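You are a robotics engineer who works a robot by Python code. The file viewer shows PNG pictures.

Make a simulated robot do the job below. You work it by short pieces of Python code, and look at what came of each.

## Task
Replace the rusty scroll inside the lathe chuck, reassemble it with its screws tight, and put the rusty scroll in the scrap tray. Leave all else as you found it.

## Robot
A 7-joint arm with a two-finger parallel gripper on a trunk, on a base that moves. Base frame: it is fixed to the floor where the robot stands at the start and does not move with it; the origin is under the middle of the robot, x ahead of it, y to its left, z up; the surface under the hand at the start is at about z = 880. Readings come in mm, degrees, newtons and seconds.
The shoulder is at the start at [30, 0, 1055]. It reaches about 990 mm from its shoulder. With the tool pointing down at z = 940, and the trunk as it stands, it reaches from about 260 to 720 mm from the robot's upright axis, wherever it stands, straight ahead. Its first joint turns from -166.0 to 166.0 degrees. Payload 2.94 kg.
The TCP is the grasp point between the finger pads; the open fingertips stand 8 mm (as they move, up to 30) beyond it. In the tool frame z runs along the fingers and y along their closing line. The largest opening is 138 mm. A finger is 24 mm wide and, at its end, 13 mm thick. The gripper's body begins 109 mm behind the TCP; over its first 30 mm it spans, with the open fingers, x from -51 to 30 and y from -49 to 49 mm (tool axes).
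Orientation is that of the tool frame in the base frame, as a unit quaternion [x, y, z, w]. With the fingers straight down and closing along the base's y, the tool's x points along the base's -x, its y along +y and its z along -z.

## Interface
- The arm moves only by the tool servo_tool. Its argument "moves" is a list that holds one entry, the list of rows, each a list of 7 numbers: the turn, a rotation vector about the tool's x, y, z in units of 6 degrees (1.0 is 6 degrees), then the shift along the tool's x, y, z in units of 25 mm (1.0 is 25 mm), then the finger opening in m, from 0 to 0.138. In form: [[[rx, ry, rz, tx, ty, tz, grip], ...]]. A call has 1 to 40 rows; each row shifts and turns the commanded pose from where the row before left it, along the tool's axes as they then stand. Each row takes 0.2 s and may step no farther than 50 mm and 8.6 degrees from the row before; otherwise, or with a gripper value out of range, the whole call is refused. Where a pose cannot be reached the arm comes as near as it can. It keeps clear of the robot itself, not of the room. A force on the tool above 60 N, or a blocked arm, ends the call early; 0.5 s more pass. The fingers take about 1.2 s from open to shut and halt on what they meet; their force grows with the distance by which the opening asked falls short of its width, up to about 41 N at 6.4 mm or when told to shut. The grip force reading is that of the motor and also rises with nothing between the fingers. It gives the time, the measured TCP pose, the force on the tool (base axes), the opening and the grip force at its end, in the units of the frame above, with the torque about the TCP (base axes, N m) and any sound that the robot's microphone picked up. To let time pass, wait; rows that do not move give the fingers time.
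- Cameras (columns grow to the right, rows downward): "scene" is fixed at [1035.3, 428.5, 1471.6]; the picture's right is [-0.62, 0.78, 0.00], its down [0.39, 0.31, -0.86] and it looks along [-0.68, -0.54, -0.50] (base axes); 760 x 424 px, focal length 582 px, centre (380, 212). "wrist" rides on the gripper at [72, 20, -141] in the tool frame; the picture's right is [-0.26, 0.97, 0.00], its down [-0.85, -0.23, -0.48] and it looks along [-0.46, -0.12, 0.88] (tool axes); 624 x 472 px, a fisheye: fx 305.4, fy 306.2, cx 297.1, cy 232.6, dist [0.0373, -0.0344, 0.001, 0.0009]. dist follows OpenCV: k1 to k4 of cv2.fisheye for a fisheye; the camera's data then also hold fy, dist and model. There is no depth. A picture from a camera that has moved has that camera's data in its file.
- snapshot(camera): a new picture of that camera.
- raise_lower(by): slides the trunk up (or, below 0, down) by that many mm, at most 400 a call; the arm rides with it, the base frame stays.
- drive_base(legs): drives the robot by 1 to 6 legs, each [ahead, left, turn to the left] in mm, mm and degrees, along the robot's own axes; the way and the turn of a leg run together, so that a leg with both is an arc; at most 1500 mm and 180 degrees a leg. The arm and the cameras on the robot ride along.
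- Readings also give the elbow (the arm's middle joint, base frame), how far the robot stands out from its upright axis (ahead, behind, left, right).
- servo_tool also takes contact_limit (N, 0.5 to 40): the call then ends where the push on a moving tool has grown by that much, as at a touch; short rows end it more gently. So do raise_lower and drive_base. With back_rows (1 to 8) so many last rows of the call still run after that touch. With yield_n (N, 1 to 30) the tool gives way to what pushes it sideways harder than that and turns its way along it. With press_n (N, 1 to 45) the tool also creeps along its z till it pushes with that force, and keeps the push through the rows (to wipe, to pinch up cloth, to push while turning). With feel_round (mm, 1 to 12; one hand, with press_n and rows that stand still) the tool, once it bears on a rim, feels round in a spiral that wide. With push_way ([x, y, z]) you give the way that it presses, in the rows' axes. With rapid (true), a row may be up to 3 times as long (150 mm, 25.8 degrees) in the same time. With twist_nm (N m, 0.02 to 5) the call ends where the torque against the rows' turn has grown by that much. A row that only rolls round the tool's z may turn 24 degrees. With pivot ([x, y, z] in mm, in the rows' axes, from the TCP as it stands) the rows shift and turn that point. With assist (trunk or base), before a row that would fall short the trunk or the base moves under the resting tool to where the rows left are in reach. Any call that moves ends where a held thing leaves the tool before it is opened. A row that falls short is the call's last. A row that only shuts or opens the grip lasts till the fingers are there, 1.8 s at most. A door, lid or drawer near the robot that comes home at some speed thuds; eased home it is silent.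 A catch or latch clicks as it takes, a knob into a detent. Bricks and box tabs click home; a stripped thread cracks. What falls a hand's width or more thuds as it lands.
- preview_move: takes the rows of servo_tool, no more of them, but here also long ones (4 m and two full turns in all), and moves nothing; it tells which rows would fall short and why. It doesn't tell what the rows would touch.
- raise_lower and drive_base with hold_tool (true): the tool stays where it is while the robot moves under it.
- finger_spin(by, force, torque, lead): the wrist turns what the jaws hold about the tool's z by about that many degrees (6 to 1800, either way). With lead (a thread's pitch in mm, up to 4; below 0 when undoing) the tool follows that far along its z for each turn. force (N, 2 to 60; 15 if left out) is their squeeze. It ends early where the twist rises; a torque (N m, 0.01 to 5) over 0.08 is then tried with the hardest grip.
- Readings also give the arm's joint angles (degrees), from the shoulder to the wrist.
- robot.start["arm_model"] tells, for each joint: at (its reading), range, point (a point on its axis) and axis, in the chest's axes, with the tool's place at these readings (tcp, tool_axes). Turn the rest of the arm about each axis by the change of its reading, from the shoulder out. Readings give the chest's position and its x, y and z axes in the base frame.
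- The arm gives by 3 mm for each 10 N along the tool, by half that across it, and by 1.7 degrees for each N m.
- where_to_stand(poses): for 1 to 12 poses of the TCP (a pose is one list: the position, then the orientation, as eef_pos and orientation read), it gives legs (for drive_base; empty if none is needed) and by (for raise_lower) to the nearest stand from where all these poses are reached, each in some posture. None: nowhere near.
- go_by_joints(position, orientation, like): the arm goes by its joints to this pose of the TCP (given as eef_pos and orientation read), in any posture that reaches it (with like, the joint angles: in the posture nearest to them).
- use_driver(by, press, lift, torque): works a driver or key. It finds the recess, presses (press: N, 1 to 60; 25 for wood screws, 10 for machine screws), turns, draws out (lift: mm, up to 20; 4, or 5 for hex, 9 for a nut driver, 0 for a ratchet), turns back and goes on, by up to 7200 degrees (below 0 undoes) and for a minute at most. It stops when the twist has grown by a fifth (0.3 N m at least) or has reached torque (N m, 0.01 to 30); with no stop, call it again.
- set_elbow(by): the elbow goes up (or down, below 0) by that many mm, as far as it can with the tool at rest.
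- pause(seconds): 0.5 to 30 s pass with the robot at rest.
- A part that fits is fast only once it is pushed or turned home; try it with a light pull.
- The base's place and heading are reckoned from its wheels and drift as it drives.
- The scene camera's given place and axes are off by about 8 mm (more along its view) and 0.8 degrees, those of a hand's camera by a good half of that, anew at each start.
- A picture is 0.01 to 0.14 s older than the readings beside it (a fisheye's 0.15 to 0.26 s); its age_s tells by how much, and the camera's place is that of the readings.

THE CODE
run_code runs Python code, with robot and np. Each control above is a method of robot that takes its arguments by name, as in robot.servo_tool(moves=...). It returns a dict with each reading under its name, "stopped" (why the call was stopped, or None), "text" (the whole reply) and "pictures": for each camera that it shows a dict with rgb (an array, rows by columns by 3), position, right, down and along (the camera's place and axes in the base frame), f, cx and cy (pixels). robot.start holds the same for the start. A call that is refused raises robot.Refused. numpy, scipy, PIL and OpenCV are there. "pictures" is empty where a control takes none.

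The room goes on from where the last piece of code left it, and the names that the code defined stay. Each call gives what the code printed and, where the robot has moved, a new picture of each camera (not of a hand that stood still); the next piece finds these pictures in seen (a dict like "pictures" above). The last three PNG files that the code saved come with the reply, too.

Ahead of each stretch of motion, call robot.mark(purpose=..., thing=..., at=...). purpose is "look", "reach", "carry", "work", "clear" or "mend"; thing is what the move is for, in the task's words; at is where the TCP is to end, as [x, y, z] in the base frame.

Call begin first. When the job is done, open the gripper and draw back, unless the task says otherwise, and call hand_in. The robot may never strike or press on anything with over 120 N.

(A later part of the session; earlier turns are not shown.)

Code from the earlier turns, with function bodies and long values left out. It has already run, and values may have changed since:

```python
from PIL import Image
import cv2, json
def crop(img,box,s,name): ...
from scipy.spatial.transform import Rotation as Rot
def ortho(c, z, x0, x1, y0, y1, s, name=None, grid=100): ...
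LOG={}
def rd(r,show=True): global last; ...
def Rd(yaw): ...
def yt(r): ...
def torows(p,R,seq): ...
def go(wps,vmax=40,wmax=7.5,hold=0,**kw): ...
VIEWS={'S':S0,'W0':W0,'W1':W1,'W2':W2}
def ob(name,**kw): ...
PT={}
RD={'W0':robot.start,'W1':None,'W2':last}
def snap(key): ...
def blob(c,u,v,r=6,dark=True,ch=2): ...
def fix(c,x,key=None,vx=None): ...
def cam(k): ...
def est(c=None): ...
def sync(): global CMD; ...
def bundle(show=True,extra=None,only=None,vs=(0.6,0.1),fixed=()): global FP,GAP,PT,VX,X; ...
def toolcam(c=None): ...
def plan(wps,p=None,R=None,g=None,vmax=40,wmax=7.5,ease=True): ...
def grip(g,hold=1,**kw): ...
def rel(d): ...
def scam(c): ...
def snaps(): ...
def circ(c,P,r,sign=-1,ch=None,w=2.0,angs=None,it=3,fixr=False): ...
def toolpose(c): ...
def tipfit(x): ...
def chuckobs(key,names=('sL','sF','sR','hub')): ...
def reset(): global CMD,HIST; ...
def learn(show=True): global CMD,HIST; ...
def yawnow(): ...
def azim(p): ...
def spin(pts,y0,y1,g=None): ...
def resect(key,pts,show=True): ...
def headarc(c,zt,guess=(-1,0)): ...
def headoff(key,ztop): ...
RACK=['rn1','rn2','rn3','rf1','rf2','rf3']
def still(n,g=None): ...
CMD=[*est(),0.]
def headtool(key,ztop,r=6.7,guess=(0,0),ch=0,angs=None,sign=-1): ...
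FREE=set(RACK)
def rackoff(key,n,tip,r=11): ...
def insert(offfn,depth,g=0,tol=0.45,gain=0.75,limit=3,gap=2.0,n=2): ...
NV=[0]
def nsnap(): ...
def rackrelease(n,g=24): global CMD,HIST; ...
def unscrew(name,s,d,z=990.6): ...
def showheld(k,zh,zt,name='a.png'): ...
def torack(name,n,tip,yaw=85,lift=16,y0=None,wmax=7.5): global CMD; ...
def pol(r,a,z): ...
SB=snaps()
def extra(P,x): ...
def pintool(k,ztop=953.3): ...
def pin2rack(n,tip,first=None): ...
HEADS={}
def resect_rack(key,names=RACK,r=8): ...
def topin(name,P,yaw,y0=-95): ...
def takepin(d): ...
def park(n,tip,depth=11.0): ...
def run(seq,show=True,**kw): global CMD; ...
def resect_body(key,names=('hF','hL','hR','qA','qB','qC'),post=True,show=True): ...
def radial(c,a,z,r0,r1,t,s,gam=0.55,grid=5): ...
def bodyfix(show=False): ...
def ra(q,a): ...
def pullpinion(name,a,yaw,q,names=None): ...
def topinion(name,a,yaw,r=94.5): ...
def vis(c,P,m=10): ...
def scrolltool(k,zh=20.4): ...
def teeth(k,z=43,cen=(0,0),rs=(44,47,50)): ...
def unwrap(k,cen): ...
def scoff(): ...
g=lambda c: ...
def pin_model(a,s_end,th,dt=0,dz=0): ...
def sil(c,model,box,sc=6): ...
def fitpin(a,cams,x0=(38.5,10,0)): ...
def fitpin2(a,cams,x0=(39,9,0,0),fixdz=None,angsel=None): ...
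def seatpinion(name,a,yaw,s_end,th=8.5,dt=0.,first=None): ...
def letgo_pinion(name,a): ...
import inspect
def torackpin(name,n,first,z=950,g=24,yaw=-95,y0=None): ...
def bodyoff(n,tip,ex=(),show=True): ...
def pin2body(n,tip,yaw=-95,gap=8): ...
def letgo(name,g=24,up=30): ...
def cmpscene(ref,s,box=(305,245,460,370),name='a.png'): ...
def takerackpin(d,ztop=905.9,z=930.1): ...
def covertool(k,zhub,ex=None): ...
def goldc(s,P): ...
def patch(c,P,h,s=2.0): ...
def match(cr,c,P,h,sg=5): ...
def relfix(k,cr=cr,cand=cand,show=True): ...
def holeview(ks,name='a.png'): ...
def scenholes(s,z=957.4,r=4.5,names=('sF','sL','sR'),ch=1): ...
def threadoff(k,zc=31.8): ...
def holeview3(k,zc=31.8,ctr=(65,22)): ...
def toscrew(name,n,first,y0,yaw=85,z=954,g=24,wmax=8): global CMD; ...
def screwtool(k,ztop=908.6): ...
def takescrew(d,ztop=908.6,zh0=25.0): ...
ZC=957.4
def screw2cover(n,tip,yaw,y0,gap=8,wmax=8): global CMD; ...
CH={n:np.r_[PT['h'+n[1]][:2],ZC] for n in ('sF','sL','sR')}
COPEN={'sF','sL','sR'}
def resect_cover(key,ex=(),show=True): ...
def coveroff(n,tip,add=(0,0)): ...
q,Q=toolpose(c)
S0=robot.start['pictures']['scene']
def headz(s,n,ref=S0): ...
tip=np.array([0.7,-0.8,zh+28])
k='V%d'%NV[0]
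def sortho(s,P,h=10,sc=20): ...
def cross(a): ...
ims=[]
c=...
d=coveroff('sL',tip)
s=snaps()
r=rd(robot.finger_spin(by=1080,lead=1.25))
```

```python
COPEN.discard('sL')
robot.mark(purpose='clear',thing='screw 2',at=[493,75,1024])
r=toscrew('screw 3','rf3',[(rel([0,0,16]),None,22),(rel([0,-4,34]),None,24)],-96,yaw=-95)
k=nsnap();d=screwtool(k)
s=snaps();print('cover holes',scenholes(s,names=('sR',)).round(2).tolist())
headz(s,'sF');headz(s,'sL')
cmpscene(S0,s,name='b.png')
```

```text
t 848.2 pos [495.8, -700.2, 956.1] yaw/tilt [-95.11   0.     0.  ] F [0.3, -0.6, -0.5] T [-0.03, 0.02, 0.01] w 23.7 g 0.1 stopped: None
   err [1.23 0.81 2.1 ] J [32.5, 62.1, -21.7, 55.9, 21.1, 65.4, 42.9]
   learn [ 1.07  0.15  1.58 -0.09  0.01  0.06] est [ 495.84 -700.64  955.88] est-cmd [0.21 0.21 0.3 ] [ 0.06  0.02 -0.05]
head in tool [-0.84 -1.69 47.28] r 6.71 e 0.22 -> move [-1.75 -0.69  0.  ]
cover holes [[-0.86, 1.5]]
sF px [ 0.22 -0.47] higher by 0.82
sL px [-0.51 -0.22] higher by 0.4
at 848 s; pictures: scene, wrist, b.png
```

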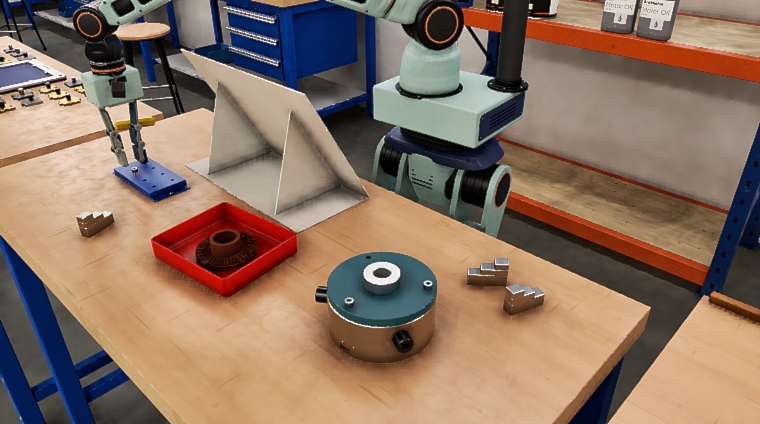

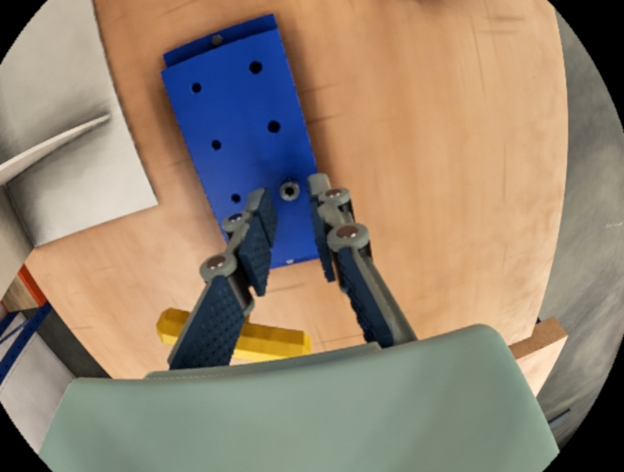

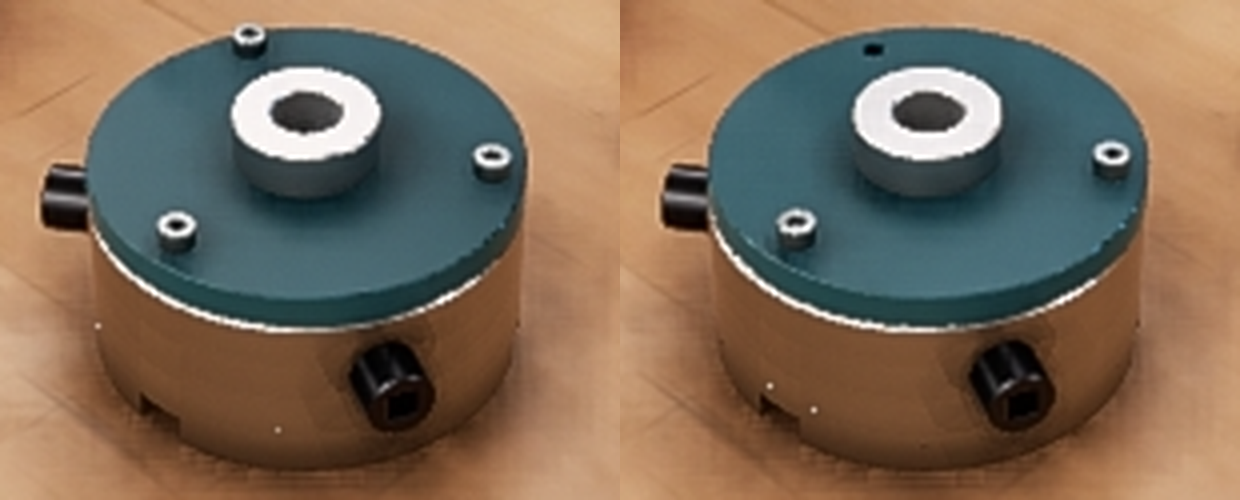

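```python
def takescrew(d,ztop=908.6,zh0=25.0):
    z=CMD[0][2]-(est()[0][2]-ztop-zh0)*0.97
    go([(np.r_[CMD[0][:2]+0.7*d[:2],CMD[0][2]-10],None,24),(np.r_[CMD[0][:2]+0.7*d[:2],z],None,24)],vmax=10,hold=2);d=screwtool(nsnap(),ztop)
    e=est()[0][2]-ztop-zh0
    if np.hypot(*d[:2])>1.3 or e>0.9 or e<-1.5: go([(rel(0.55*d-[0,0,0.7*e]),None,24)],hold=1);d=screwtool(nsnap(),ztop)
    grip(0,hold=0);zh=est()[0][2]-ztop;print('head top in tool',zh)
    return zh
zh=takescrew(d,zh0=24.5)
robot.mark(purpose='carry',thing='screw 3 into the cover',at=[488.6,-37.1,995.6])
r=go([(rel([0,0,18]),None,0)],vmax=4.5,contact_limit=8)
k=nsnap();showheld(k,zh,zh+28)
```

```text
t 849.5 pos [495.2, -701.8, 933.6] yaw/tilt [-95.11   0.     0.  ] F [-0.2, 0.0, 0.9] T [0.01, 0.0, 0.02] w 23.7 g 0.0 stopped: None
   err [ 0.79 -0.46  0.12] J [32.7, 63.8, -21.4, 56.1, 21.4, 63.4, 42.7]
head in tool [ 0.24 -1.16 25.73] r 6.6 e 0.11 -> move [-1.14  0.34 -0.  ]
t 850.0 pos [494.8, -702.7, 933.5] yaw/tilt [-95.11   0.     0.  ] F [-0.1, 0.3, 0.9] T [-0.03, 0.0, 0.0] w 23.7 g 0.1 stopped: None
   err [ 1.02 -1.55  0.87] J [32.7, 63.9, -21.3, 56.1, 21.4, 63.3, 42.7]
head in tool [ 0.27 -1.26 24.87] r 6.66 e 0.17 -> move [-1.23  0.38 -0.  ]
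t 850.8 pos [494.6, -701.5, 933.2] yaw/tilt [-94.46   0.     0.  ] F [0.1, 0.6, 0.0] T [0.0, 0.0, -0.02] w 12.9 g 40.6 stopped: None
   err [ 0.82 -0.35  0.57] J [32.6, 63.6, -21.2, 56.6, 21.3, 63.1, 42.2]
head top in tool 24.47704504179842
t 852.3 pos [494.5, -702.3, 950.4] yaw/tilt [-94.46   0.     0.  ] F [0.5, 0.4, -1.1] T [0.02, -0.01, 0.01] w 12.9 g 40.8 stopped: None
   err [ 0.72 -1.15 -0.23] J [32.6, 62.4, -21.5, 55.9, 21.0, 64.9, 42.4]
at 852 s; pictures: scene, wrist, a.png
```

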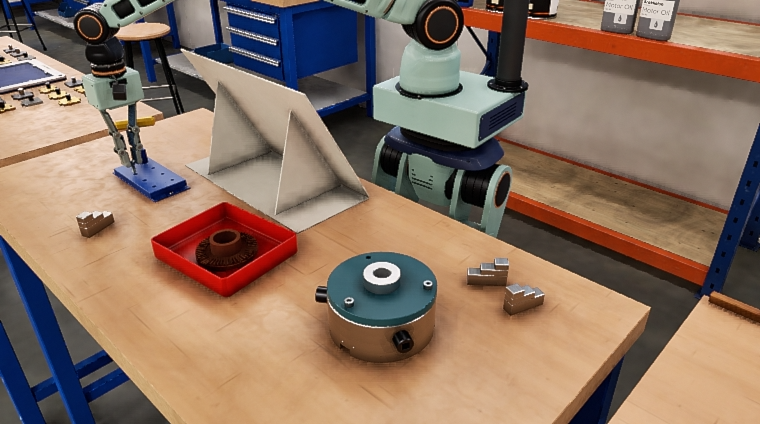

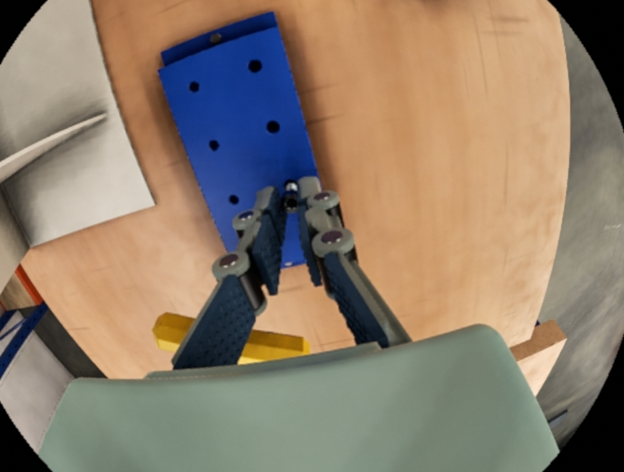

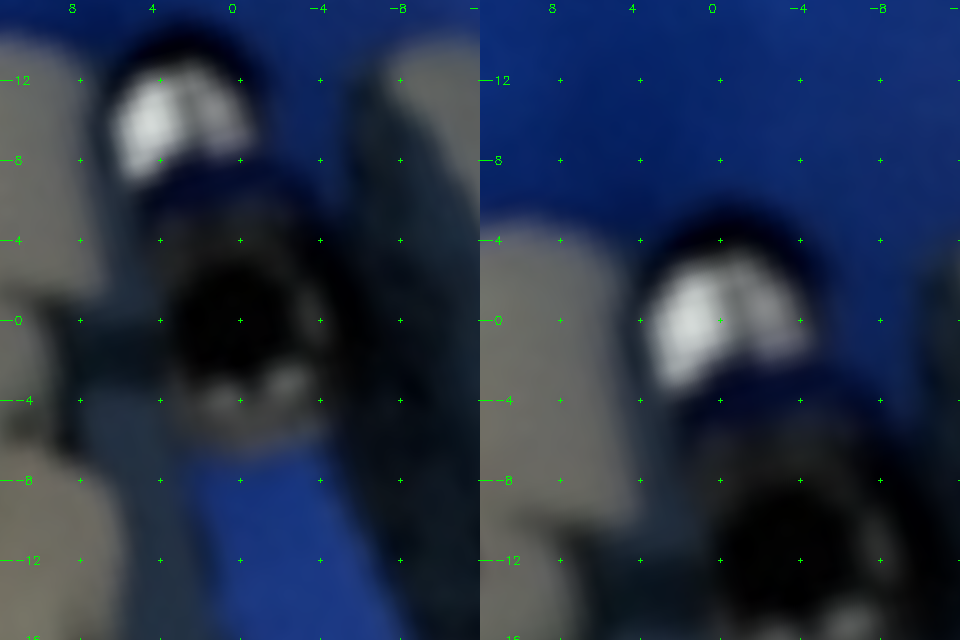

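```python
HEADS.pop('rf3');FREE.add('rf3')
tip=np.array([-0.3,-0.2,zh+28])
r=screw2cover('sR',tip,-30,-95)
d=coveroff('sR',tip,(-0.3,-0.1))
k='V%d'%NV[0];showheld(k,zh+28,zh+28-d[2])
```

```text
t 856.6 pos [490.2, -35.6, 1017.3] yaw/tilt [-30.13   0.     0.  ] F [-1.2, 0.0, 0.2] T [0.0, -0.02, 0.0] w 12.9 g 41.0 stopped: None
   err [ 1.75  1.17 -0.58] J [-27.8, 35.1, -4.2, 93.0, 3.0, 52.0, 52.7]
   learn [ 0.35  0.43 -0.21 -0.02  0.   -0.03] est [ 489.22  -35.52 1017.43] est-cmd [ 0.43  0.83 -0.24] [-0.04 -0.   -0.07]
V147 VX [ 0.81 -0.33  0.09 -0.08 -0.31 -0.01 79.62] ['hub', 'bore'] 33 res [-0.1 -0.1 -0.  -0. ]
hole - tip [-1.96 -0.59 -8.18] true-cmd [1.05 0.25 0.38] tilt [-0.2  -0.31 -0.06]
at 857 s; pictures: scene, wrist, a.png
```

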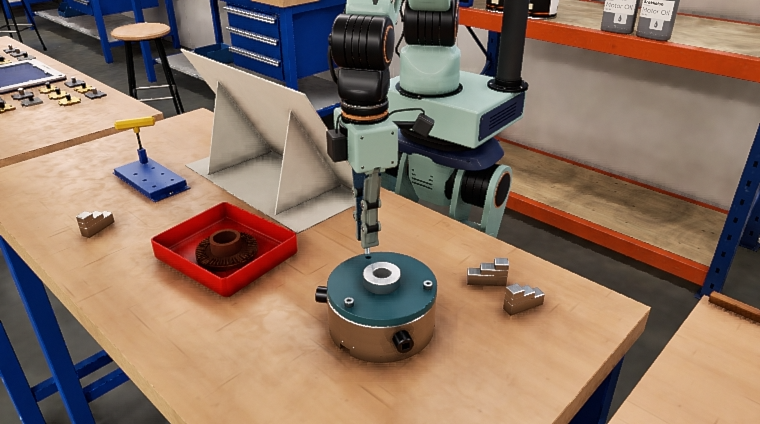

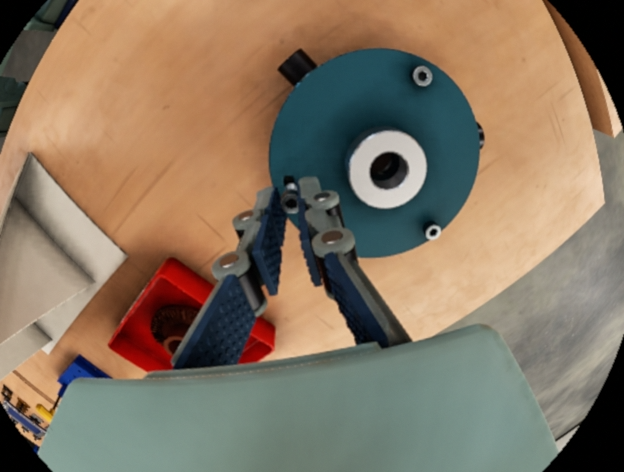

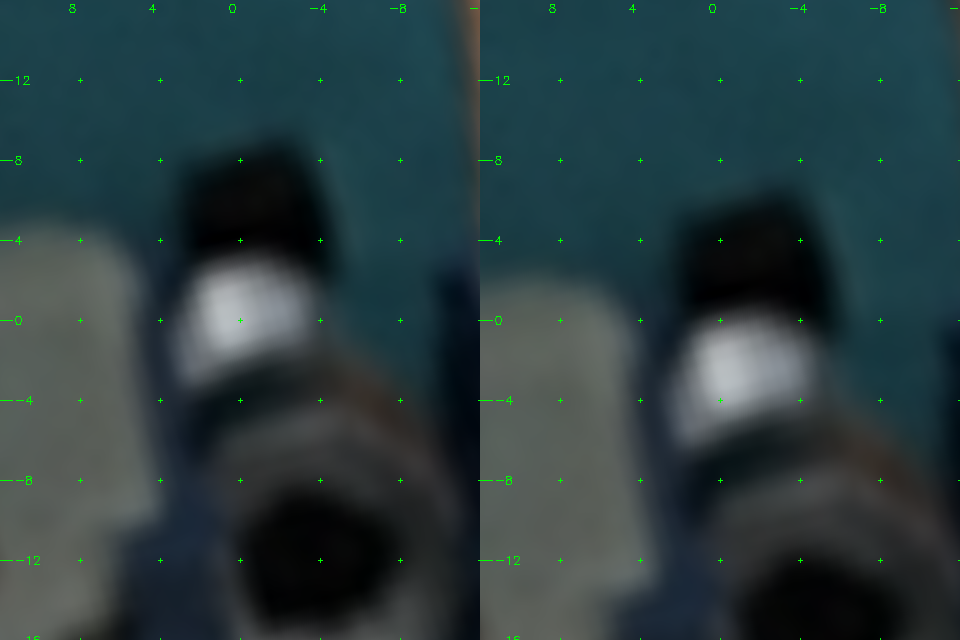

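```python
r=insert(lambda:coveroff('sR',tip,(-0.4,0.0)),depth=17,tol=0.5,n=2,gain=0.7,gap=1.5,limit=4)
d=coveroff('sR',tip);print('depth',d[2],'head top',ZC-d[2]+28)
```

```text
V148 VX [ 0.83 -0.32  0.1  -0.08 -0.3  -0.01 79.62] ['hub', 'bore'] 33 res [-0.1 -0.1 -0.  -0. ]
hole - tip [-2.06 -0.49 -8.18] true-cmd [1.06 0.25 0.39] tilt [-0.2  -0.31 -0.06]
V149 VX [ 1.77  0.21  1.93  0.05 -0.42  0.01 79.22] ['hub', 'bore'] 33 res [-0.1 -0.  -0.1  0.1]
hole - tip [-2.02 -0.02 -6.14] true-cmd [2.38 0.07 2.35] tilt [-0.14 -0.4  -0.05]
V150 VX [ 0.51  0.18  0.75 -0.02 -0.34  0.01 79.26] ['hub', 'bore'] 32 res [-0.1 -0.  -0.  -0.1]
hole - tip [0.79 0.13 0.23] true-cmd [ 1.07 -0.07  0.63] tilt [-0.14 -0.3  -0.08]
t 859.6 pos [486.2, -37.5, 993.9] yaw/tilt [-30.13  -0.22   0.06] F [1.5, -0.7, 1.1] T [-0.01, -0.06, -0.02] w 12.9 g 40.8 stopped: stopped in row 6: the force on the tool changed by as much as was asked; the commanded pose now lies on the row's line, as far along as the tool got
V151 VX [ 0.15 -0.05 -0.57 -0.   -0.27 -0.   79.72] ['hub', 'bore'] 32 res [-0.1 -0.2 -0.2 -0.2]
hole - tip [ 0.63  0.74 14.7 ] true-cmd [1.64 0.05 1.28] tilt [-0.06 -0.01  0.05]
depth 14.699932150012842 head top 970.7000678499871
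at 860 s; pictures: scene, wrist
```

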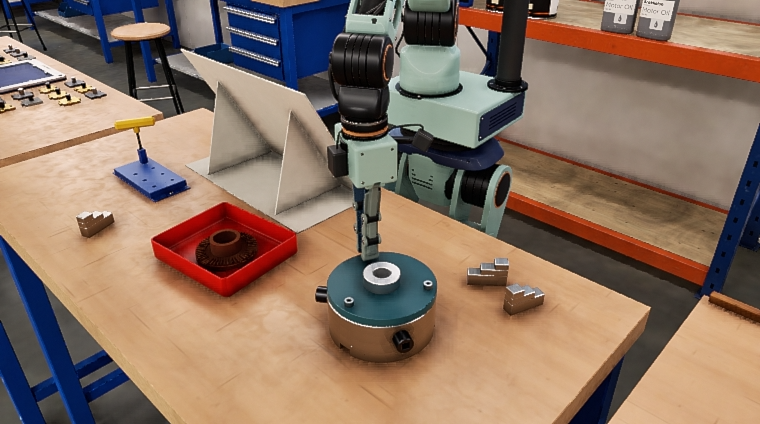

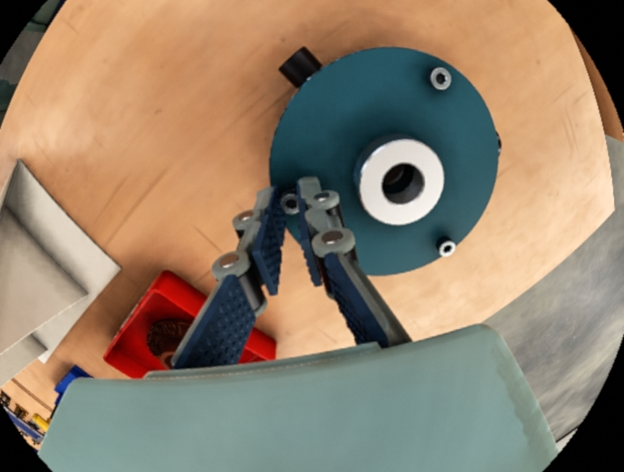

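```python
CMD[2]=0.;robot.mark(purpose='work',thing='screw 3, spin it in',at=[488.6,-37.1,991])
r=run([(rel([0.5,0.0,-1.0]),CMD[1],0.)]*2)
r=rd(robot.finger_spin(by=1140,lead=1.25));print(r['text'].split('\n')[-3:],r['joint angles'])
CMD[2]=r['width'];reset();print(CMD[0],yawnow())
s=snaps()
crop(s['rgb'],(335,225,400,280),12,'a.png')
```

```text
t 860.0 pos [486.1, -37.5, 993.9] yaw/tilt [-29.8   -0.11   0.03] F [2.2, -1.7, 1.7] T [-0.01, 0.04, 0.02] w 12.9 g 40.6 stopped: None
   err [-0.6  0.   1. ] J [-27.6, 37.0, -4.0, 94.4, 3.2, 48.8, 52.2]
t 922.9 pos [487.3, -38.0, 991.6] yaw/tilt [-90.08  -0.57   0.41] F [0.3, 0.1, -1.2] T [-0.02, 0.0, 0.03] w 19.7 g 0.1 stopped: None
['chest axes: [[1.0, 0.0022, 0.0], [-0.0022, 1.0, 0.0], [0.0, 0.0, 1.0]]', 'fingers rolled: 1140.0', 'strokes: 8'] [-37.9, 38.8, -18.7, 93.9, 15.8, 50.4, 103.0]
[487.84 -37.06 991.7 ] -90.10541816288475
at 923 s; pictures: scene, wrist, a.png
```

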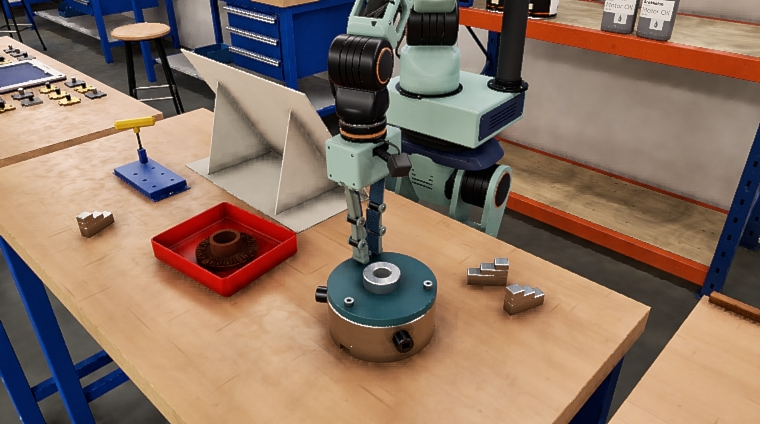

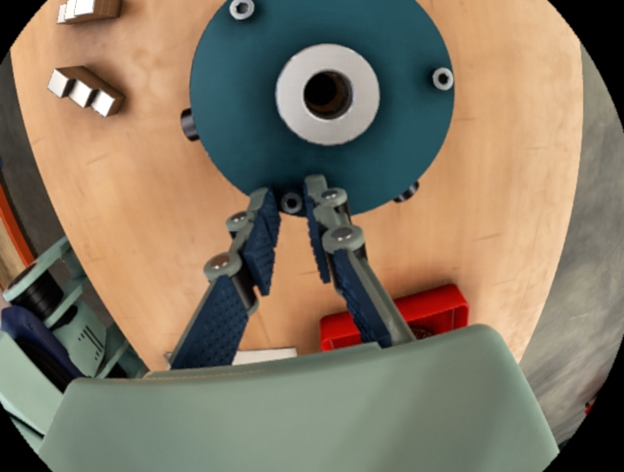

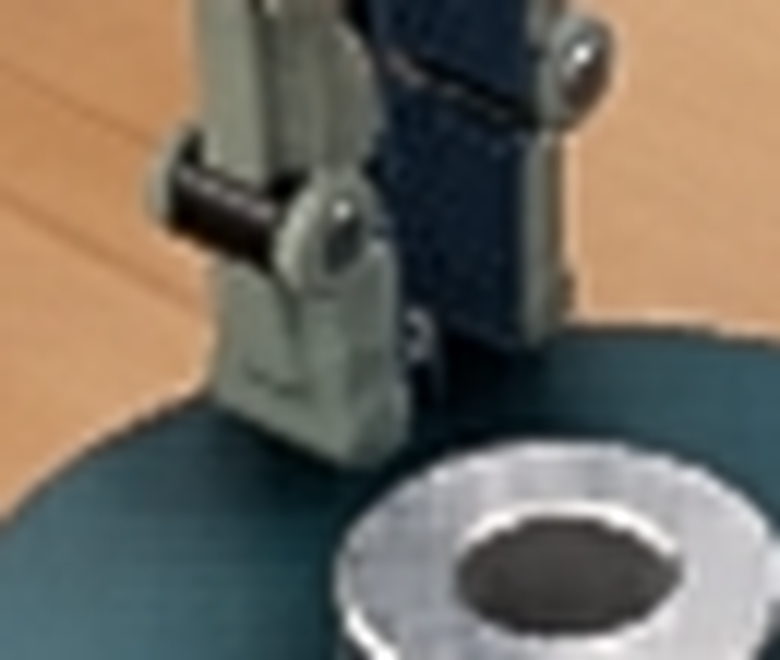

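```python
COPEN.discard('sR')
ks=[]
for kk,v in LOG.items():
    r_=RD.get(kk)
    if r_ is None: continue
    p=np.array(r_['eef_pos'])
    if p[2]>1000 and (np.hypot(p[0]-450,p[1]+740)<30 or p[2]>1070 and p[2]<1110): print(kk,p,r_['width'],yt(r_),r_['joint angles'][-1],r_['time']);ks.append(kk)
```

```text
W3 [ 450.2 -744.9 1157.8] 60.3 [-94.94  -0.15   0.33] 34.0 12.3
W4 [ 452.7 -745.  1058.4] 50.1 [-95.11   0.32  -0.01] 28.7 13.8
W5 [ 449.  -738.2 1005.1] 31.7 [-94.94   0.08   0.08] 26.6 15.0
W6 [ 449.  -738.3 1006.8] 18.0 [-95.11  -0.08   0.08] 26.8 16.6
W7 [ 448.4 -740.9 1091. ] 18.0 [-94.94  -0.15   0.17] 29.9 18.3
W9 [ 488.3  -38.3 1097.2] 18.0 [-0.    0.    0.11] 6.6 24.8
Wa [ 487.6  -37.9 1095.1] 18.0 [-149.73    0.52    0.26] -167.7 83.1
Wb [ 589.7   18.1 1097. ] 18.0 [-44.92   0.09   0.21] 66.1 87.1
Wc [ 590.9   16.1 1091.4] 18.0 [179.2    0.46  -0.12] -142.0 109.8
Wd [ 491.5   81.7 1097.4] 18.0 [-35.02   0.36   0.01] 66.6 113.5
We [ 494.1   86.9 1089.7] 18.0 [10.56  0.57 -1.21] 26.7 176.1
Wf [ 493.3   81.3 1096.8] 18.0 [-34.66   0.11  -0.03] 66.9 178.2
Wg [ 491.5   78.3 1096. ] 18.0 [-34.55   0.11  -0.03] 66.7 178.9
Wh [ 491.7   78.3 1085.7] 18.0 [-176.45    0.43    1.05] -131.8 195.7
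Wi [ 450.9 -736.8 1067.6] 18.0 [-95.11   0.15  -0.33] 39.6 201.5
Wj [ 449.5 -738.5 1058.9] 18.0 [-95.11   0.15  -0.33] 39.2 202.1
Wk [ 448.6 -739.9 1052.3] 18.0 [-95.11  -0.08   0.08] 39.2 203.4
Wl [ 449.4 -739.5 1004.9] 18.0 [174.96   0.33  -0.36] 121.9 214.4
Wm [ 450.  -740.9 1060.1] 33.5 [174.96  -0.12  -0.11] 123.5 215.9
at 923 s; pictures: none, as the robot has not moved
```

```python
Image.fromarray(np.vstack([np.hstack([VIEWS['W5']['rgb'],VIEWS['W6']['rgb']]),np.hstack([VIEWS['Wl']['rgb'],VIEWS['Wm']['rgb']])])).save('a.png')
Image.fromarray(np.hstack([VIEWS['W9']['rgb'],VIEWS['Wg']['rgb']])).save('b.png')
for n in ('keytool','handle','handlefit'):
    print(n in globals())
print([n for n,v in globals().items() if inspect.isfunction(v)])
```

```text
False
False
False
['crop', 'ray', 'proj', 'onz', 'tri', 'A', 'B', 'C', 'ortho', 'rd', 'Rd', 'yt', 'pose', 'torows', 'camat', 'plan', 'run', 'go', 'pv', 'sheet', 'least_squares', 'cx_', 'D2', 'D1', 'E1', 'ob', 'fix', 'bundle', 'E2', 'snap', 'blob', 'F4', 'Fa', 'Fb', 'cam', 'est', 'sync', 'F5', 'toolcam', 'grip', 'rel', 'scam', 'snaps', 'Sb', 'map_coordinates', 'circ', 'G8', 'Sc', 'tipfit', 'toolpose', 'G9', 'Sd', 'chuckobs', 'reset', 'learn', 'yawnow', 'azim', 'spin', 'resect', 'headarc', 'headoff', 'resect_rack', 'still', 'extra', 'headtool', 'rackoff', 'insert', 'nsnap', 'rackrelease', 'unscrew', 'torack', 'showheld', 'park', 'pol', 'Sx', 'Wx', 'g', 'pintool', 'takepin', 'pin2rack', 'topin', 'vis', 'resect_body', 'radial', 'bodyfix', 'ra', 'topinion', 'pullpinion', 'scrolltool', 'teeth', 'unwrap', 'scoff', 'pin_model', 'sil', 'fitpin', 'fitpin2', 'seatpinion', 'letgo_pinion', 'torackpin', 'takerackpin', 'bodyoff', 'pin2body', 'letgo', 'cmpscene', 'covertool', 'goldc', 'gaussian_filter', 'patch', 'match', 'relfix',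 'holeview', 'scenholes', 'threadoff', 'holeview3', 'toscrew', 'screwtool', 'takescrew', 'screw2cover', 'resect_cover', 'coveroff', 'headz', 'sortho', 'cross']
at 923 s; pictures: a.png, b.png
```

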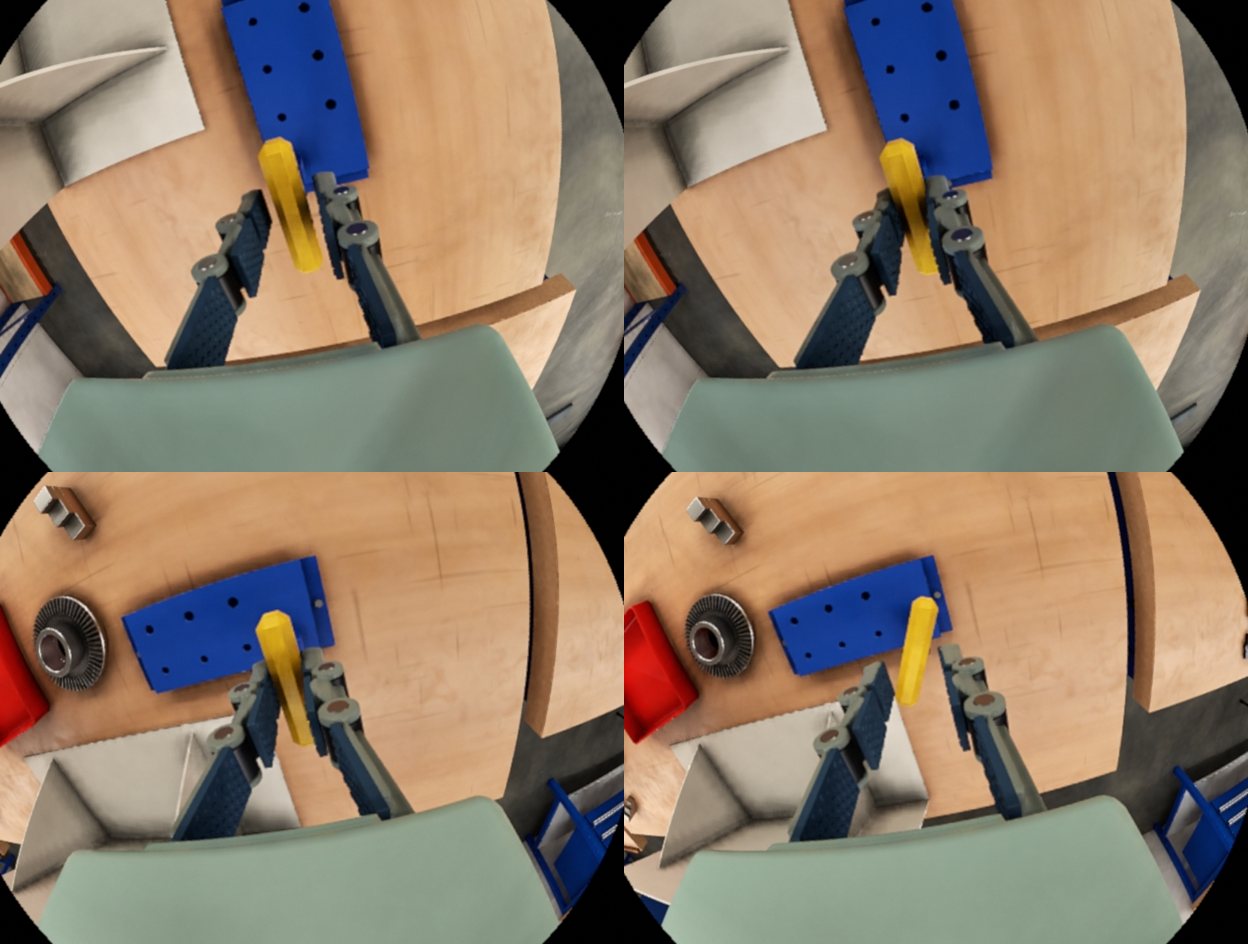

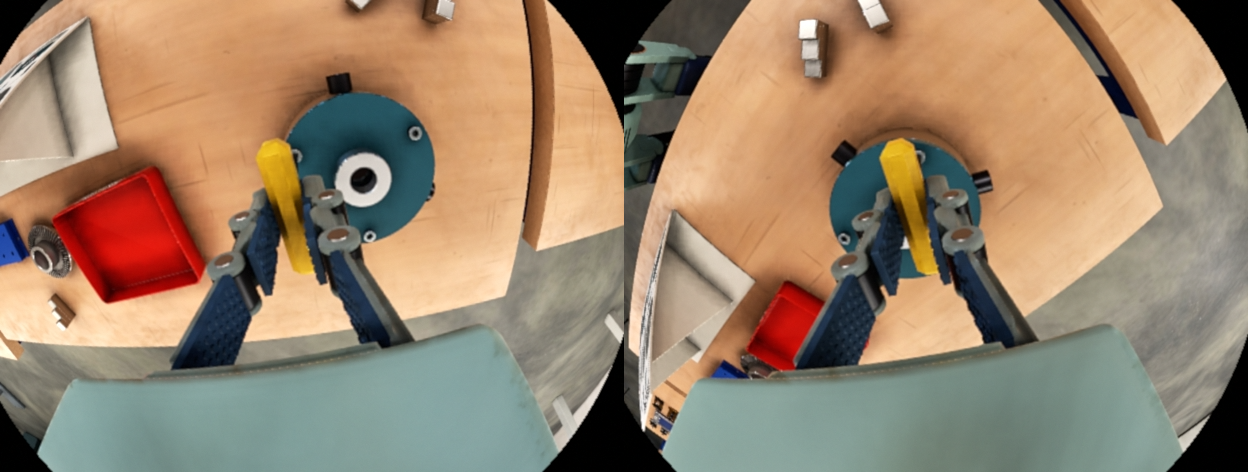

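```python
def handlefit(c,z=990.0,ctr=(450,-740),h=60,show=None):
    im=ortho(c,z,ctr[0]-h,ctr[0]+h,ctr[1]-h,ctr[1]+h,4,None,0).astype(float)
    m=((im[...,0]+im[...,1])/2-im[...,2])/(im.sum(2)/3+20)>0.85
    n,lab,st,cen=cv2.connectedComponentsWithStats(m.astype(np.uint8));m=lab==(1+np.argmax(st[1:,4]))
    rr,cc=np.nonzero(m);P=np.stack([ctr[0]+h-rr/4,ctr[1]+h-cc/4],1);mu=P.mean(0);w,v=np.linalg.eigh(np.cov(P.T));u=v[:,1]*np.sign(v[0,1])
    t=(P-mu)@u;n_=(P-mu)@[-u[1],u[0]];mid=mu+u*(t.max()+t.min())/2
    print('mid',mid.round(2),'dir',np.degrees(np.arctan2(u[1],u[0])).round(1),'len',np.ptp(t).round(1),'wid',(np.percentile(n_,99)-np.percentile(n_,1)).round(1))
    return im.astype(np.uint8),mid,np.degrees(np.arctan2(u[1],u[0]))
ims=[]
for kk in ('W5','Wl','Wm','V132','V143'):
    print(kk,RD[kk]['eef_pos'],end=' ');ims.append(handlefit(cam(kk))[0][:480,:480])
Image.fromarray(np.vstack([np.hstack(ims[:3]),np.hstack(ims[3:]+[ims[3]*0])])).save('a.png')
```

```text
W5 [449.0, -738.2, 1005.1] mid [ 448.76 -741.14] dir 85.1 len 86.7 wid 17.2
Wl [449.4, -739.5, 1004.9] mid [ 448.81 -736.8 ] dir -11.1 len 85.7 wid 17.9
Wm [450.0, -740.9, 1060.1] mid [ 448.75 -738.45] dir -31.7 len 85.7 wid 16.6
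V132 [497.7, -657.5, 954.6] mid [ 449.72 -738.7 ] dir -28.8 len 89.4 wid 18.6
V143 [495.8, -700.2, 956.1] mid [ 468.03 -751.29] dir -27.9 len 41.5 wid 22.7
at 923 s; pictures: a.png
```

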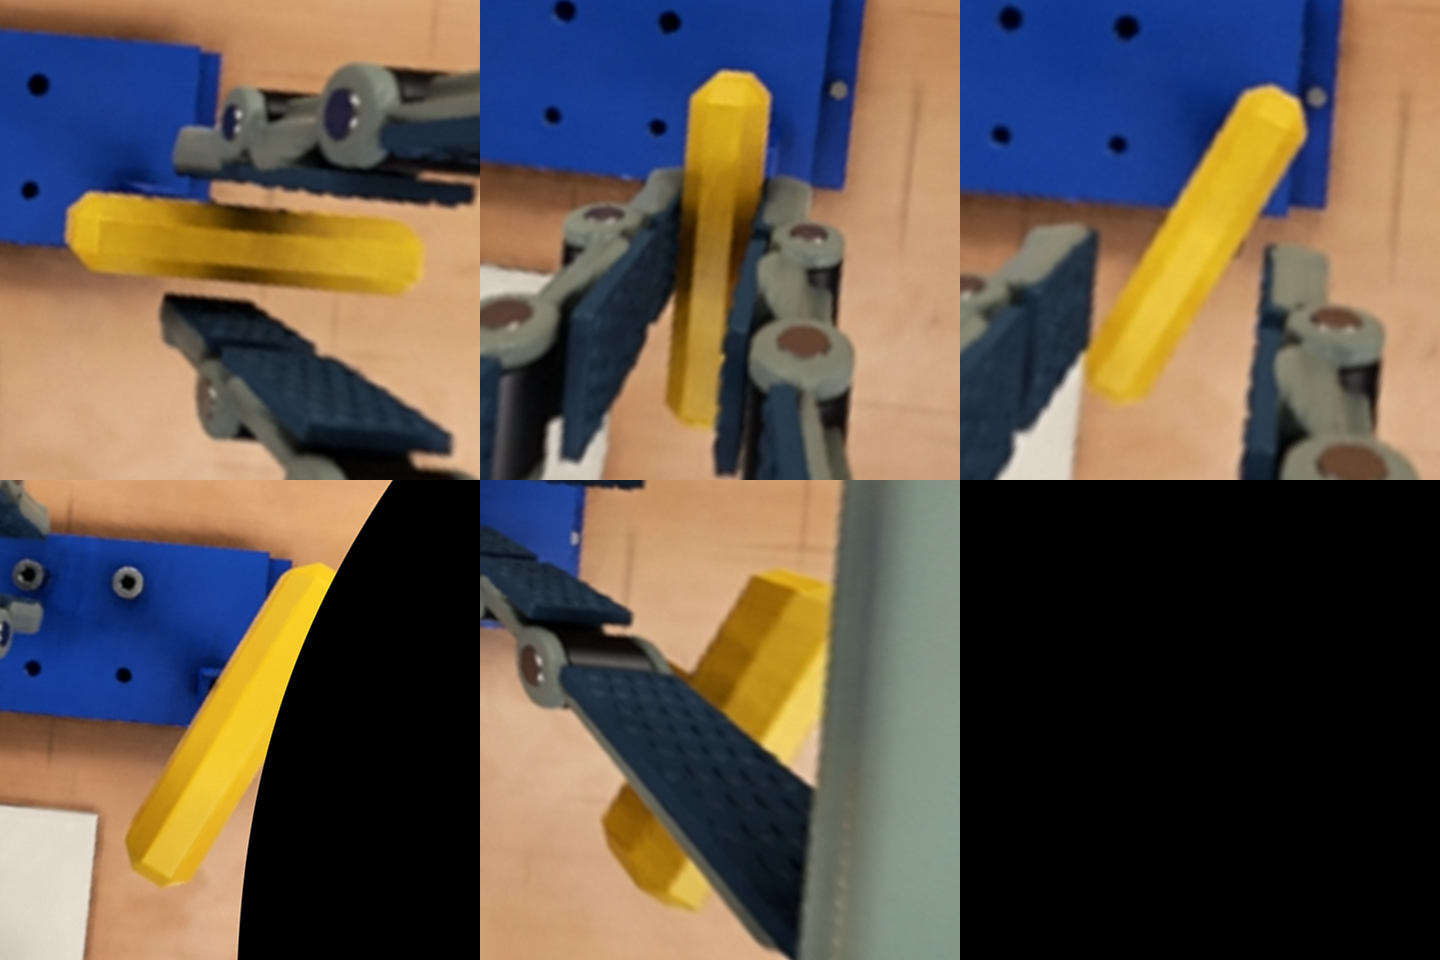

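```python
robot.mark(purpose='clear',thing='screw 3',at=[488,-41,1025])
first=[(rel([0,0,16]),None,22),(rel([0,-4,34]),None,24)]
robot.mark(purpose='reach',thing='hex key',at=[450,-739,1005])
c0=CMD;CMD=[first[-1][0],CMD[1],24]
wp=spin([(520,-100,1055),(535,-260,1070),(515,-540,1090),(465,-710,1085)],-90,-211,36);CMD=c0
r=go(first+wp+[((451,-737,1068),Rd(-211),36),((450,-739,1052),Rd(-211),36)],hold=2);learn()
k=nsnap();c=resect_rack(k);im,mid,ang=handlefit(c);q,Q=toolpose(c);print(q,yawnow())
Image.fromarray(im).save('a.png')
s=snaps();[headz(s,n) for n in ('sF','sL')];cmpscene(S0,s,name='b.png')
```

```text
t 927.7 pos [447.3, -739.7, 1052.9] yaw/tilt [148.93   0.    -0.  ] F [0.4, -0.5, -0.6] T [0.02, 0.0, 0.01] w 35.8 g 0.1 stopped: None
   err [-2.7 -0.7  0.9] J [28.6, 59.0, -44.7, 54.9, 38.0, 78.2, 146.7]
   learn [-1.53 -0.26  0.22 -0.02 -0.04 -0.1 ] est [ 448.23 -739.6  1052.25] est-cmd [-0.24 -0.35  0.03] [-0.02 -0.03  0.01]
V152 VX [-0.02  0.94 -0.09  0.15  0.02 -0.05] ['rn1', 'rn3', 'rf1', 'rf2', 'rf3'] rms px 1.15
mid [ 449.05 -737.74] dir -31.9 len 85.0 wid 16.8
[ 449.33 -738.2  1051.59] 148.89807563956253
sF px [ 0.06 -0.83] higher by 1.46
sL px [-0.32 -0.3 ] higher by 0.53
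at 928 s; pictures: scene, wrist, a.png, b.png
```

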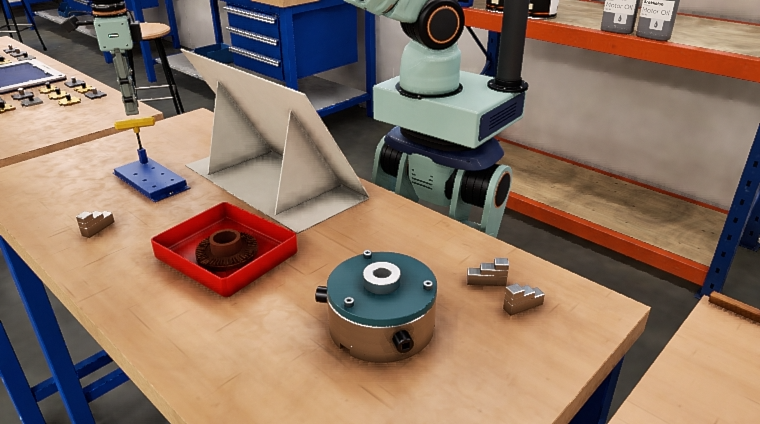

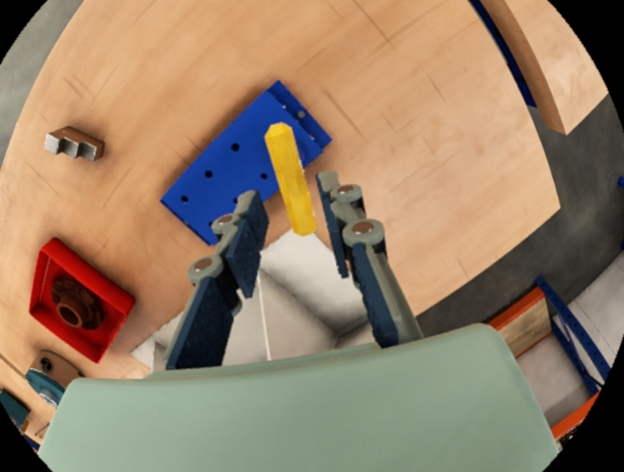

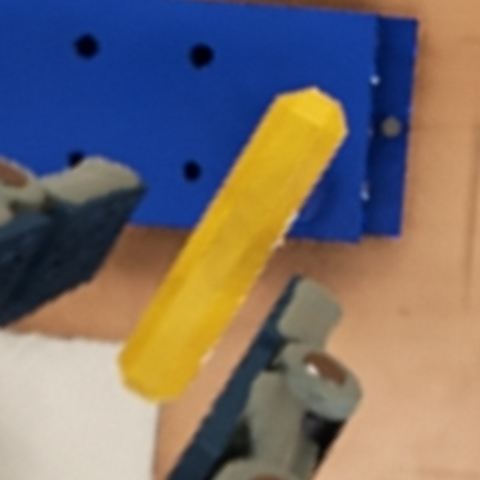

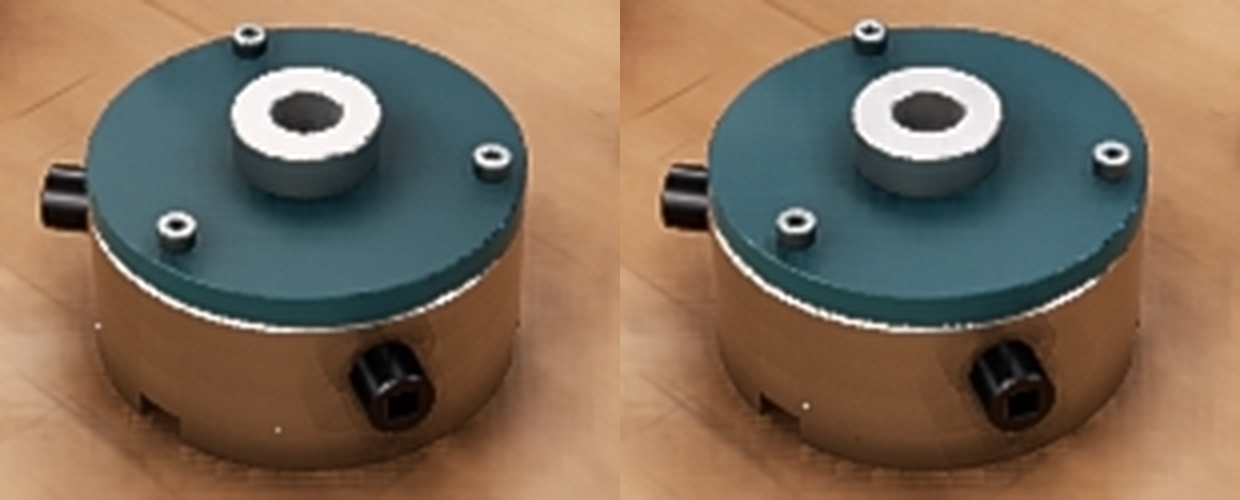

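```python
c=resect_rack(k,[n for n in RACK if n!='rn1']);im,mid,ang=handlefit(c,z=993);q,Q=toolpose(c);print(q)
tgt=np.array([450.5,-739.2]);d=tgt-q[:2]
Rn=Rot.from_euler('z',-0.7,degrees=True)*CMD[1]
r=go([(np.r_[CMD[0][:2]+0.7*d,1035],Rn,36),(np.r_[CMD[0][:2]+0.7*d,1005.3],Rn,36)],vmax=20,hold=2)
k=nsnap();c=resect_rack(k,['rn2','rn3','rf1','rf2','rf3']);im,mid,ang=handlefit(c,z=993);q,Q=toolpose(c);print(q,'holder in tool',Q.inv().apply(np.array([450.4,-739.7,880])-q),'handle in tool',Q.inv().apply(np.r_[mid,993]-q))
```

```text
V152 VX [-0.01  1.25 -0.2   0.1   0.01  0.03] ['rn3', 'rf1', 'rf2', 'rf3'] rms px 0.11
mid [ 449.77 -738.54] dir -31.8 len 83.7 wid 16.5
[ 449.3  -738.09 1051.42]
t 929.0 pos [450.4, -740.3, 1006.8] yaw/tilt [148.42   0.19  -0.17] F [0.1, 0.3, 0.6] T [0.01, 0.02, 0.01] w 35.8 g 0.2 stopped: None
   err [ 1.09 -0.26  1.5 ] J [28.5, 62.0, -43.4, 56.9, 39.2, 73.5, 146.4]
V153 VX [-0.3   1.13  0.09  0.09  0.04 -0.02] ['rf1', 'rf2', 'rf3'] rms px 0.06
mid [ 449.56 -738.53] dir -31.7 len 85.1 wid 17.2
[ 451.4  -739.33 1005.78] holder in tool [ -0.86   0.83 125.78] handle in tool [-2.01  0.28 12.77]
at 929 s; pictures: scene, wrist
```

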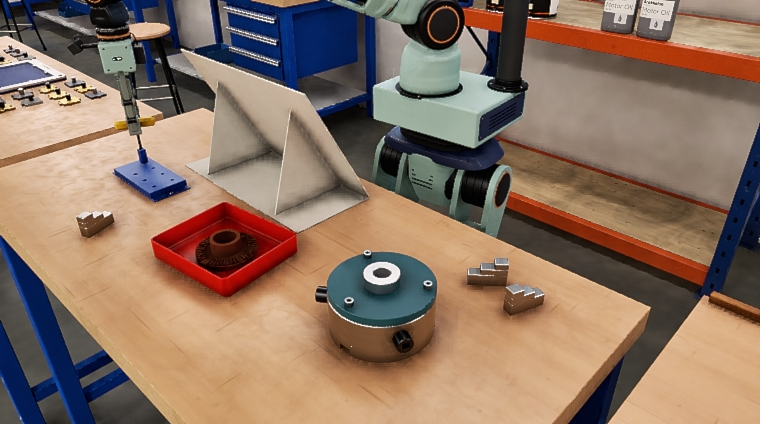

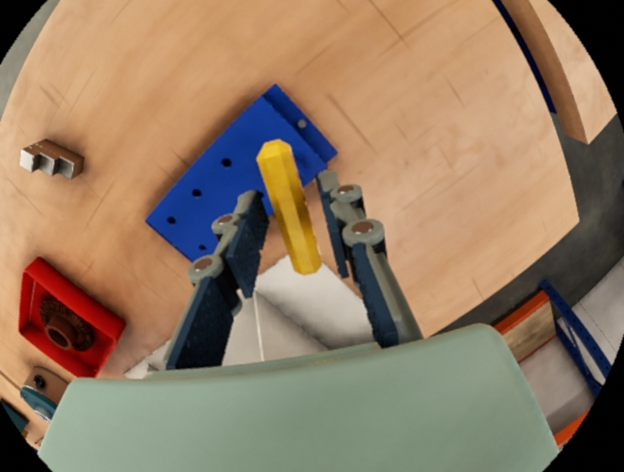

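```python
r=grip(0,hold=1)
k=nsnap();KKEY=k;c=resect_rack(k,['rn2','rn3','rf1','rf2','rf3']);q,Q=toolpose(c);print(q,'holder in tool',Q.inv().apply(np.array([450.4,-739.7,880])-q),Q.inv().apply(np.array([450.4,-739.7,928])-q))
robot.mark(purpose='carry',thing='hex key to screw 3',at=[488.6,-37.1,1098])
r=go([(rel([0,0,58]),None,0)],vmax=5,contact_limit=10)
k=nsnap()
for kk in ('W6','W9','Wl',KKEY,k): print(kk,end=' ');handlefit(toolcam(VIEWS[kk]),z=13,ctr=(0,0))
```

```text
t 930.0 pos [450.3, -740.4, 1006.7] yaw/tilt [148.42   0.22  -0.06] F [0.2, -0.1, 0.3] T [0.05, -0.01, -0.04] w 18.2 g 41.0 stopped: None
   err [ 0.99 -0.36  1.4 ] J [28.6, 62.0, -43.3, 56.9, 39.2, 73.5, 146.4]
V154 VX [-0.28  1.04  0.12  0.09  0.03  0.  ] ['rf1', 'rf2', 'rf3'] rms px 0.05
[ 451.32 -739.51 1005.81] holder in tool [ -0.91   0.76 125.8 ] [-0.82  0.72 77.8 ]
t 933.0 pos [448.6, -740.7, 1064.1] yaw/tilt [148.42   0.19  -0.17] F [0.4, -0.5, -0.4] T [-0.02, -0.01, 0.01] w 18.2 g 40.3 stopped: None
   err [-0.71 -0.66  0.8 ] J [29.3, 58.6, -44.4, 53.2, 37.4, 79.7, 147.8]
W6 mid [-1.71 -1.46] dir 2.9 len 85.4 wid 16.8
W9 mid [-1.16 -1.5 ] dir 3.0 len 85.7 wid 17.2
Wl mid [-0.69 -2.57] dir 6.1 len 84.4 wid 17.6
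V154 mid [-1.77 -2.26] dir 4.9 len 85.3 wid 17.0
V155 mid [-0.93 -3.04] dir 6.6 len 83.9 wid 17.5
at 933 s; pictures: scene, wrist
```

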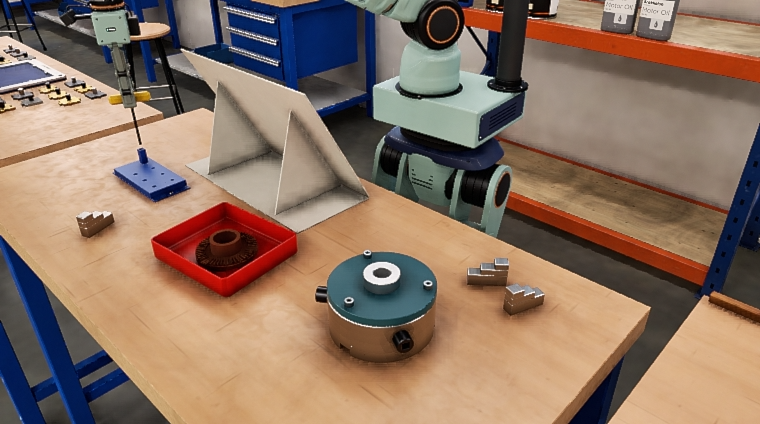

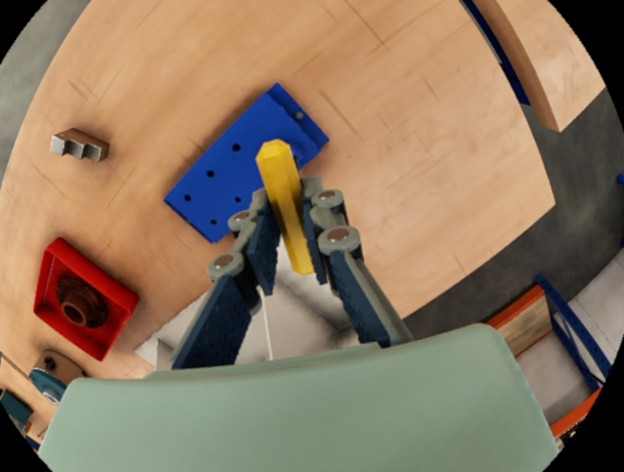

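```python
TIP=np.array([-0.7,0,126.])
CMD[2]=0.
tgt=np.r_[PT['hR'][:2],966.7+6.5]-Rd(150).apply(TIP)
up=rel([3,8,25]);c0=CMD;CMD=[up,CMD[1],0]
wp=spin([(470,-690,1112),(515,-540,1122),(535,-260,1126),(497,-80,1126),(tgt[0]+1,tgt[1]-8,1118)],-211.6,150,0);CMD=c0
wp=[(up,None,0)]+wp+[((tgt[0],tgt[1],1106),Rd(150),0),(tgt,Rd(150),0)]
seq=plan(wp,vmax=40,wmax=15);pr=robot.preview_move(moves=[torows(CMD[0],CMD[1],seq[:40])]);print(len(seq),pr['text'][:400])
r=run(seq+[seq[-1]]*2,rapid=True);learn()
k=nsnap();d=headoff(k,966.7)
s=snaps();crop(s['rgb'],(345,215,395,270),14,'a.png')
ortho(toolcam(VIEWS[k]),est(VIEWS[k])[0][2]-966.7,-20,20,-20,20,15,'b.png',5)
```

```text
27 every row is in reach
t 939.0 pos [492.0, -37.8, 1098.8] yaw/tilt [149.87  -0.19   0.17] F [-1.0, -0.7, -1.3] T [0.05, -0.03, -0.01] w 18.2 g 40.8 stopped: None
   err [ 2.76 -0.36 -0.4 ] J [-3.6, 32.2, 29.6, 88.0, -16.8, 64.4, -113.0]
   learn [ 1.62 -0.32  0.02  0.03  0.11 -0.09] est [ 492.68  -38.26 1099.02] est-cmd [ 1.82 -0.5  -0.21] [0.14 0.09 0.02]
head in tool [ -3.9    1.75 132.32] 0.14 -> move [-3.64  0.09  0.01] gap 6.317515052037606
at 939 s; pictures: scene, wrist, a.png, b.png
```

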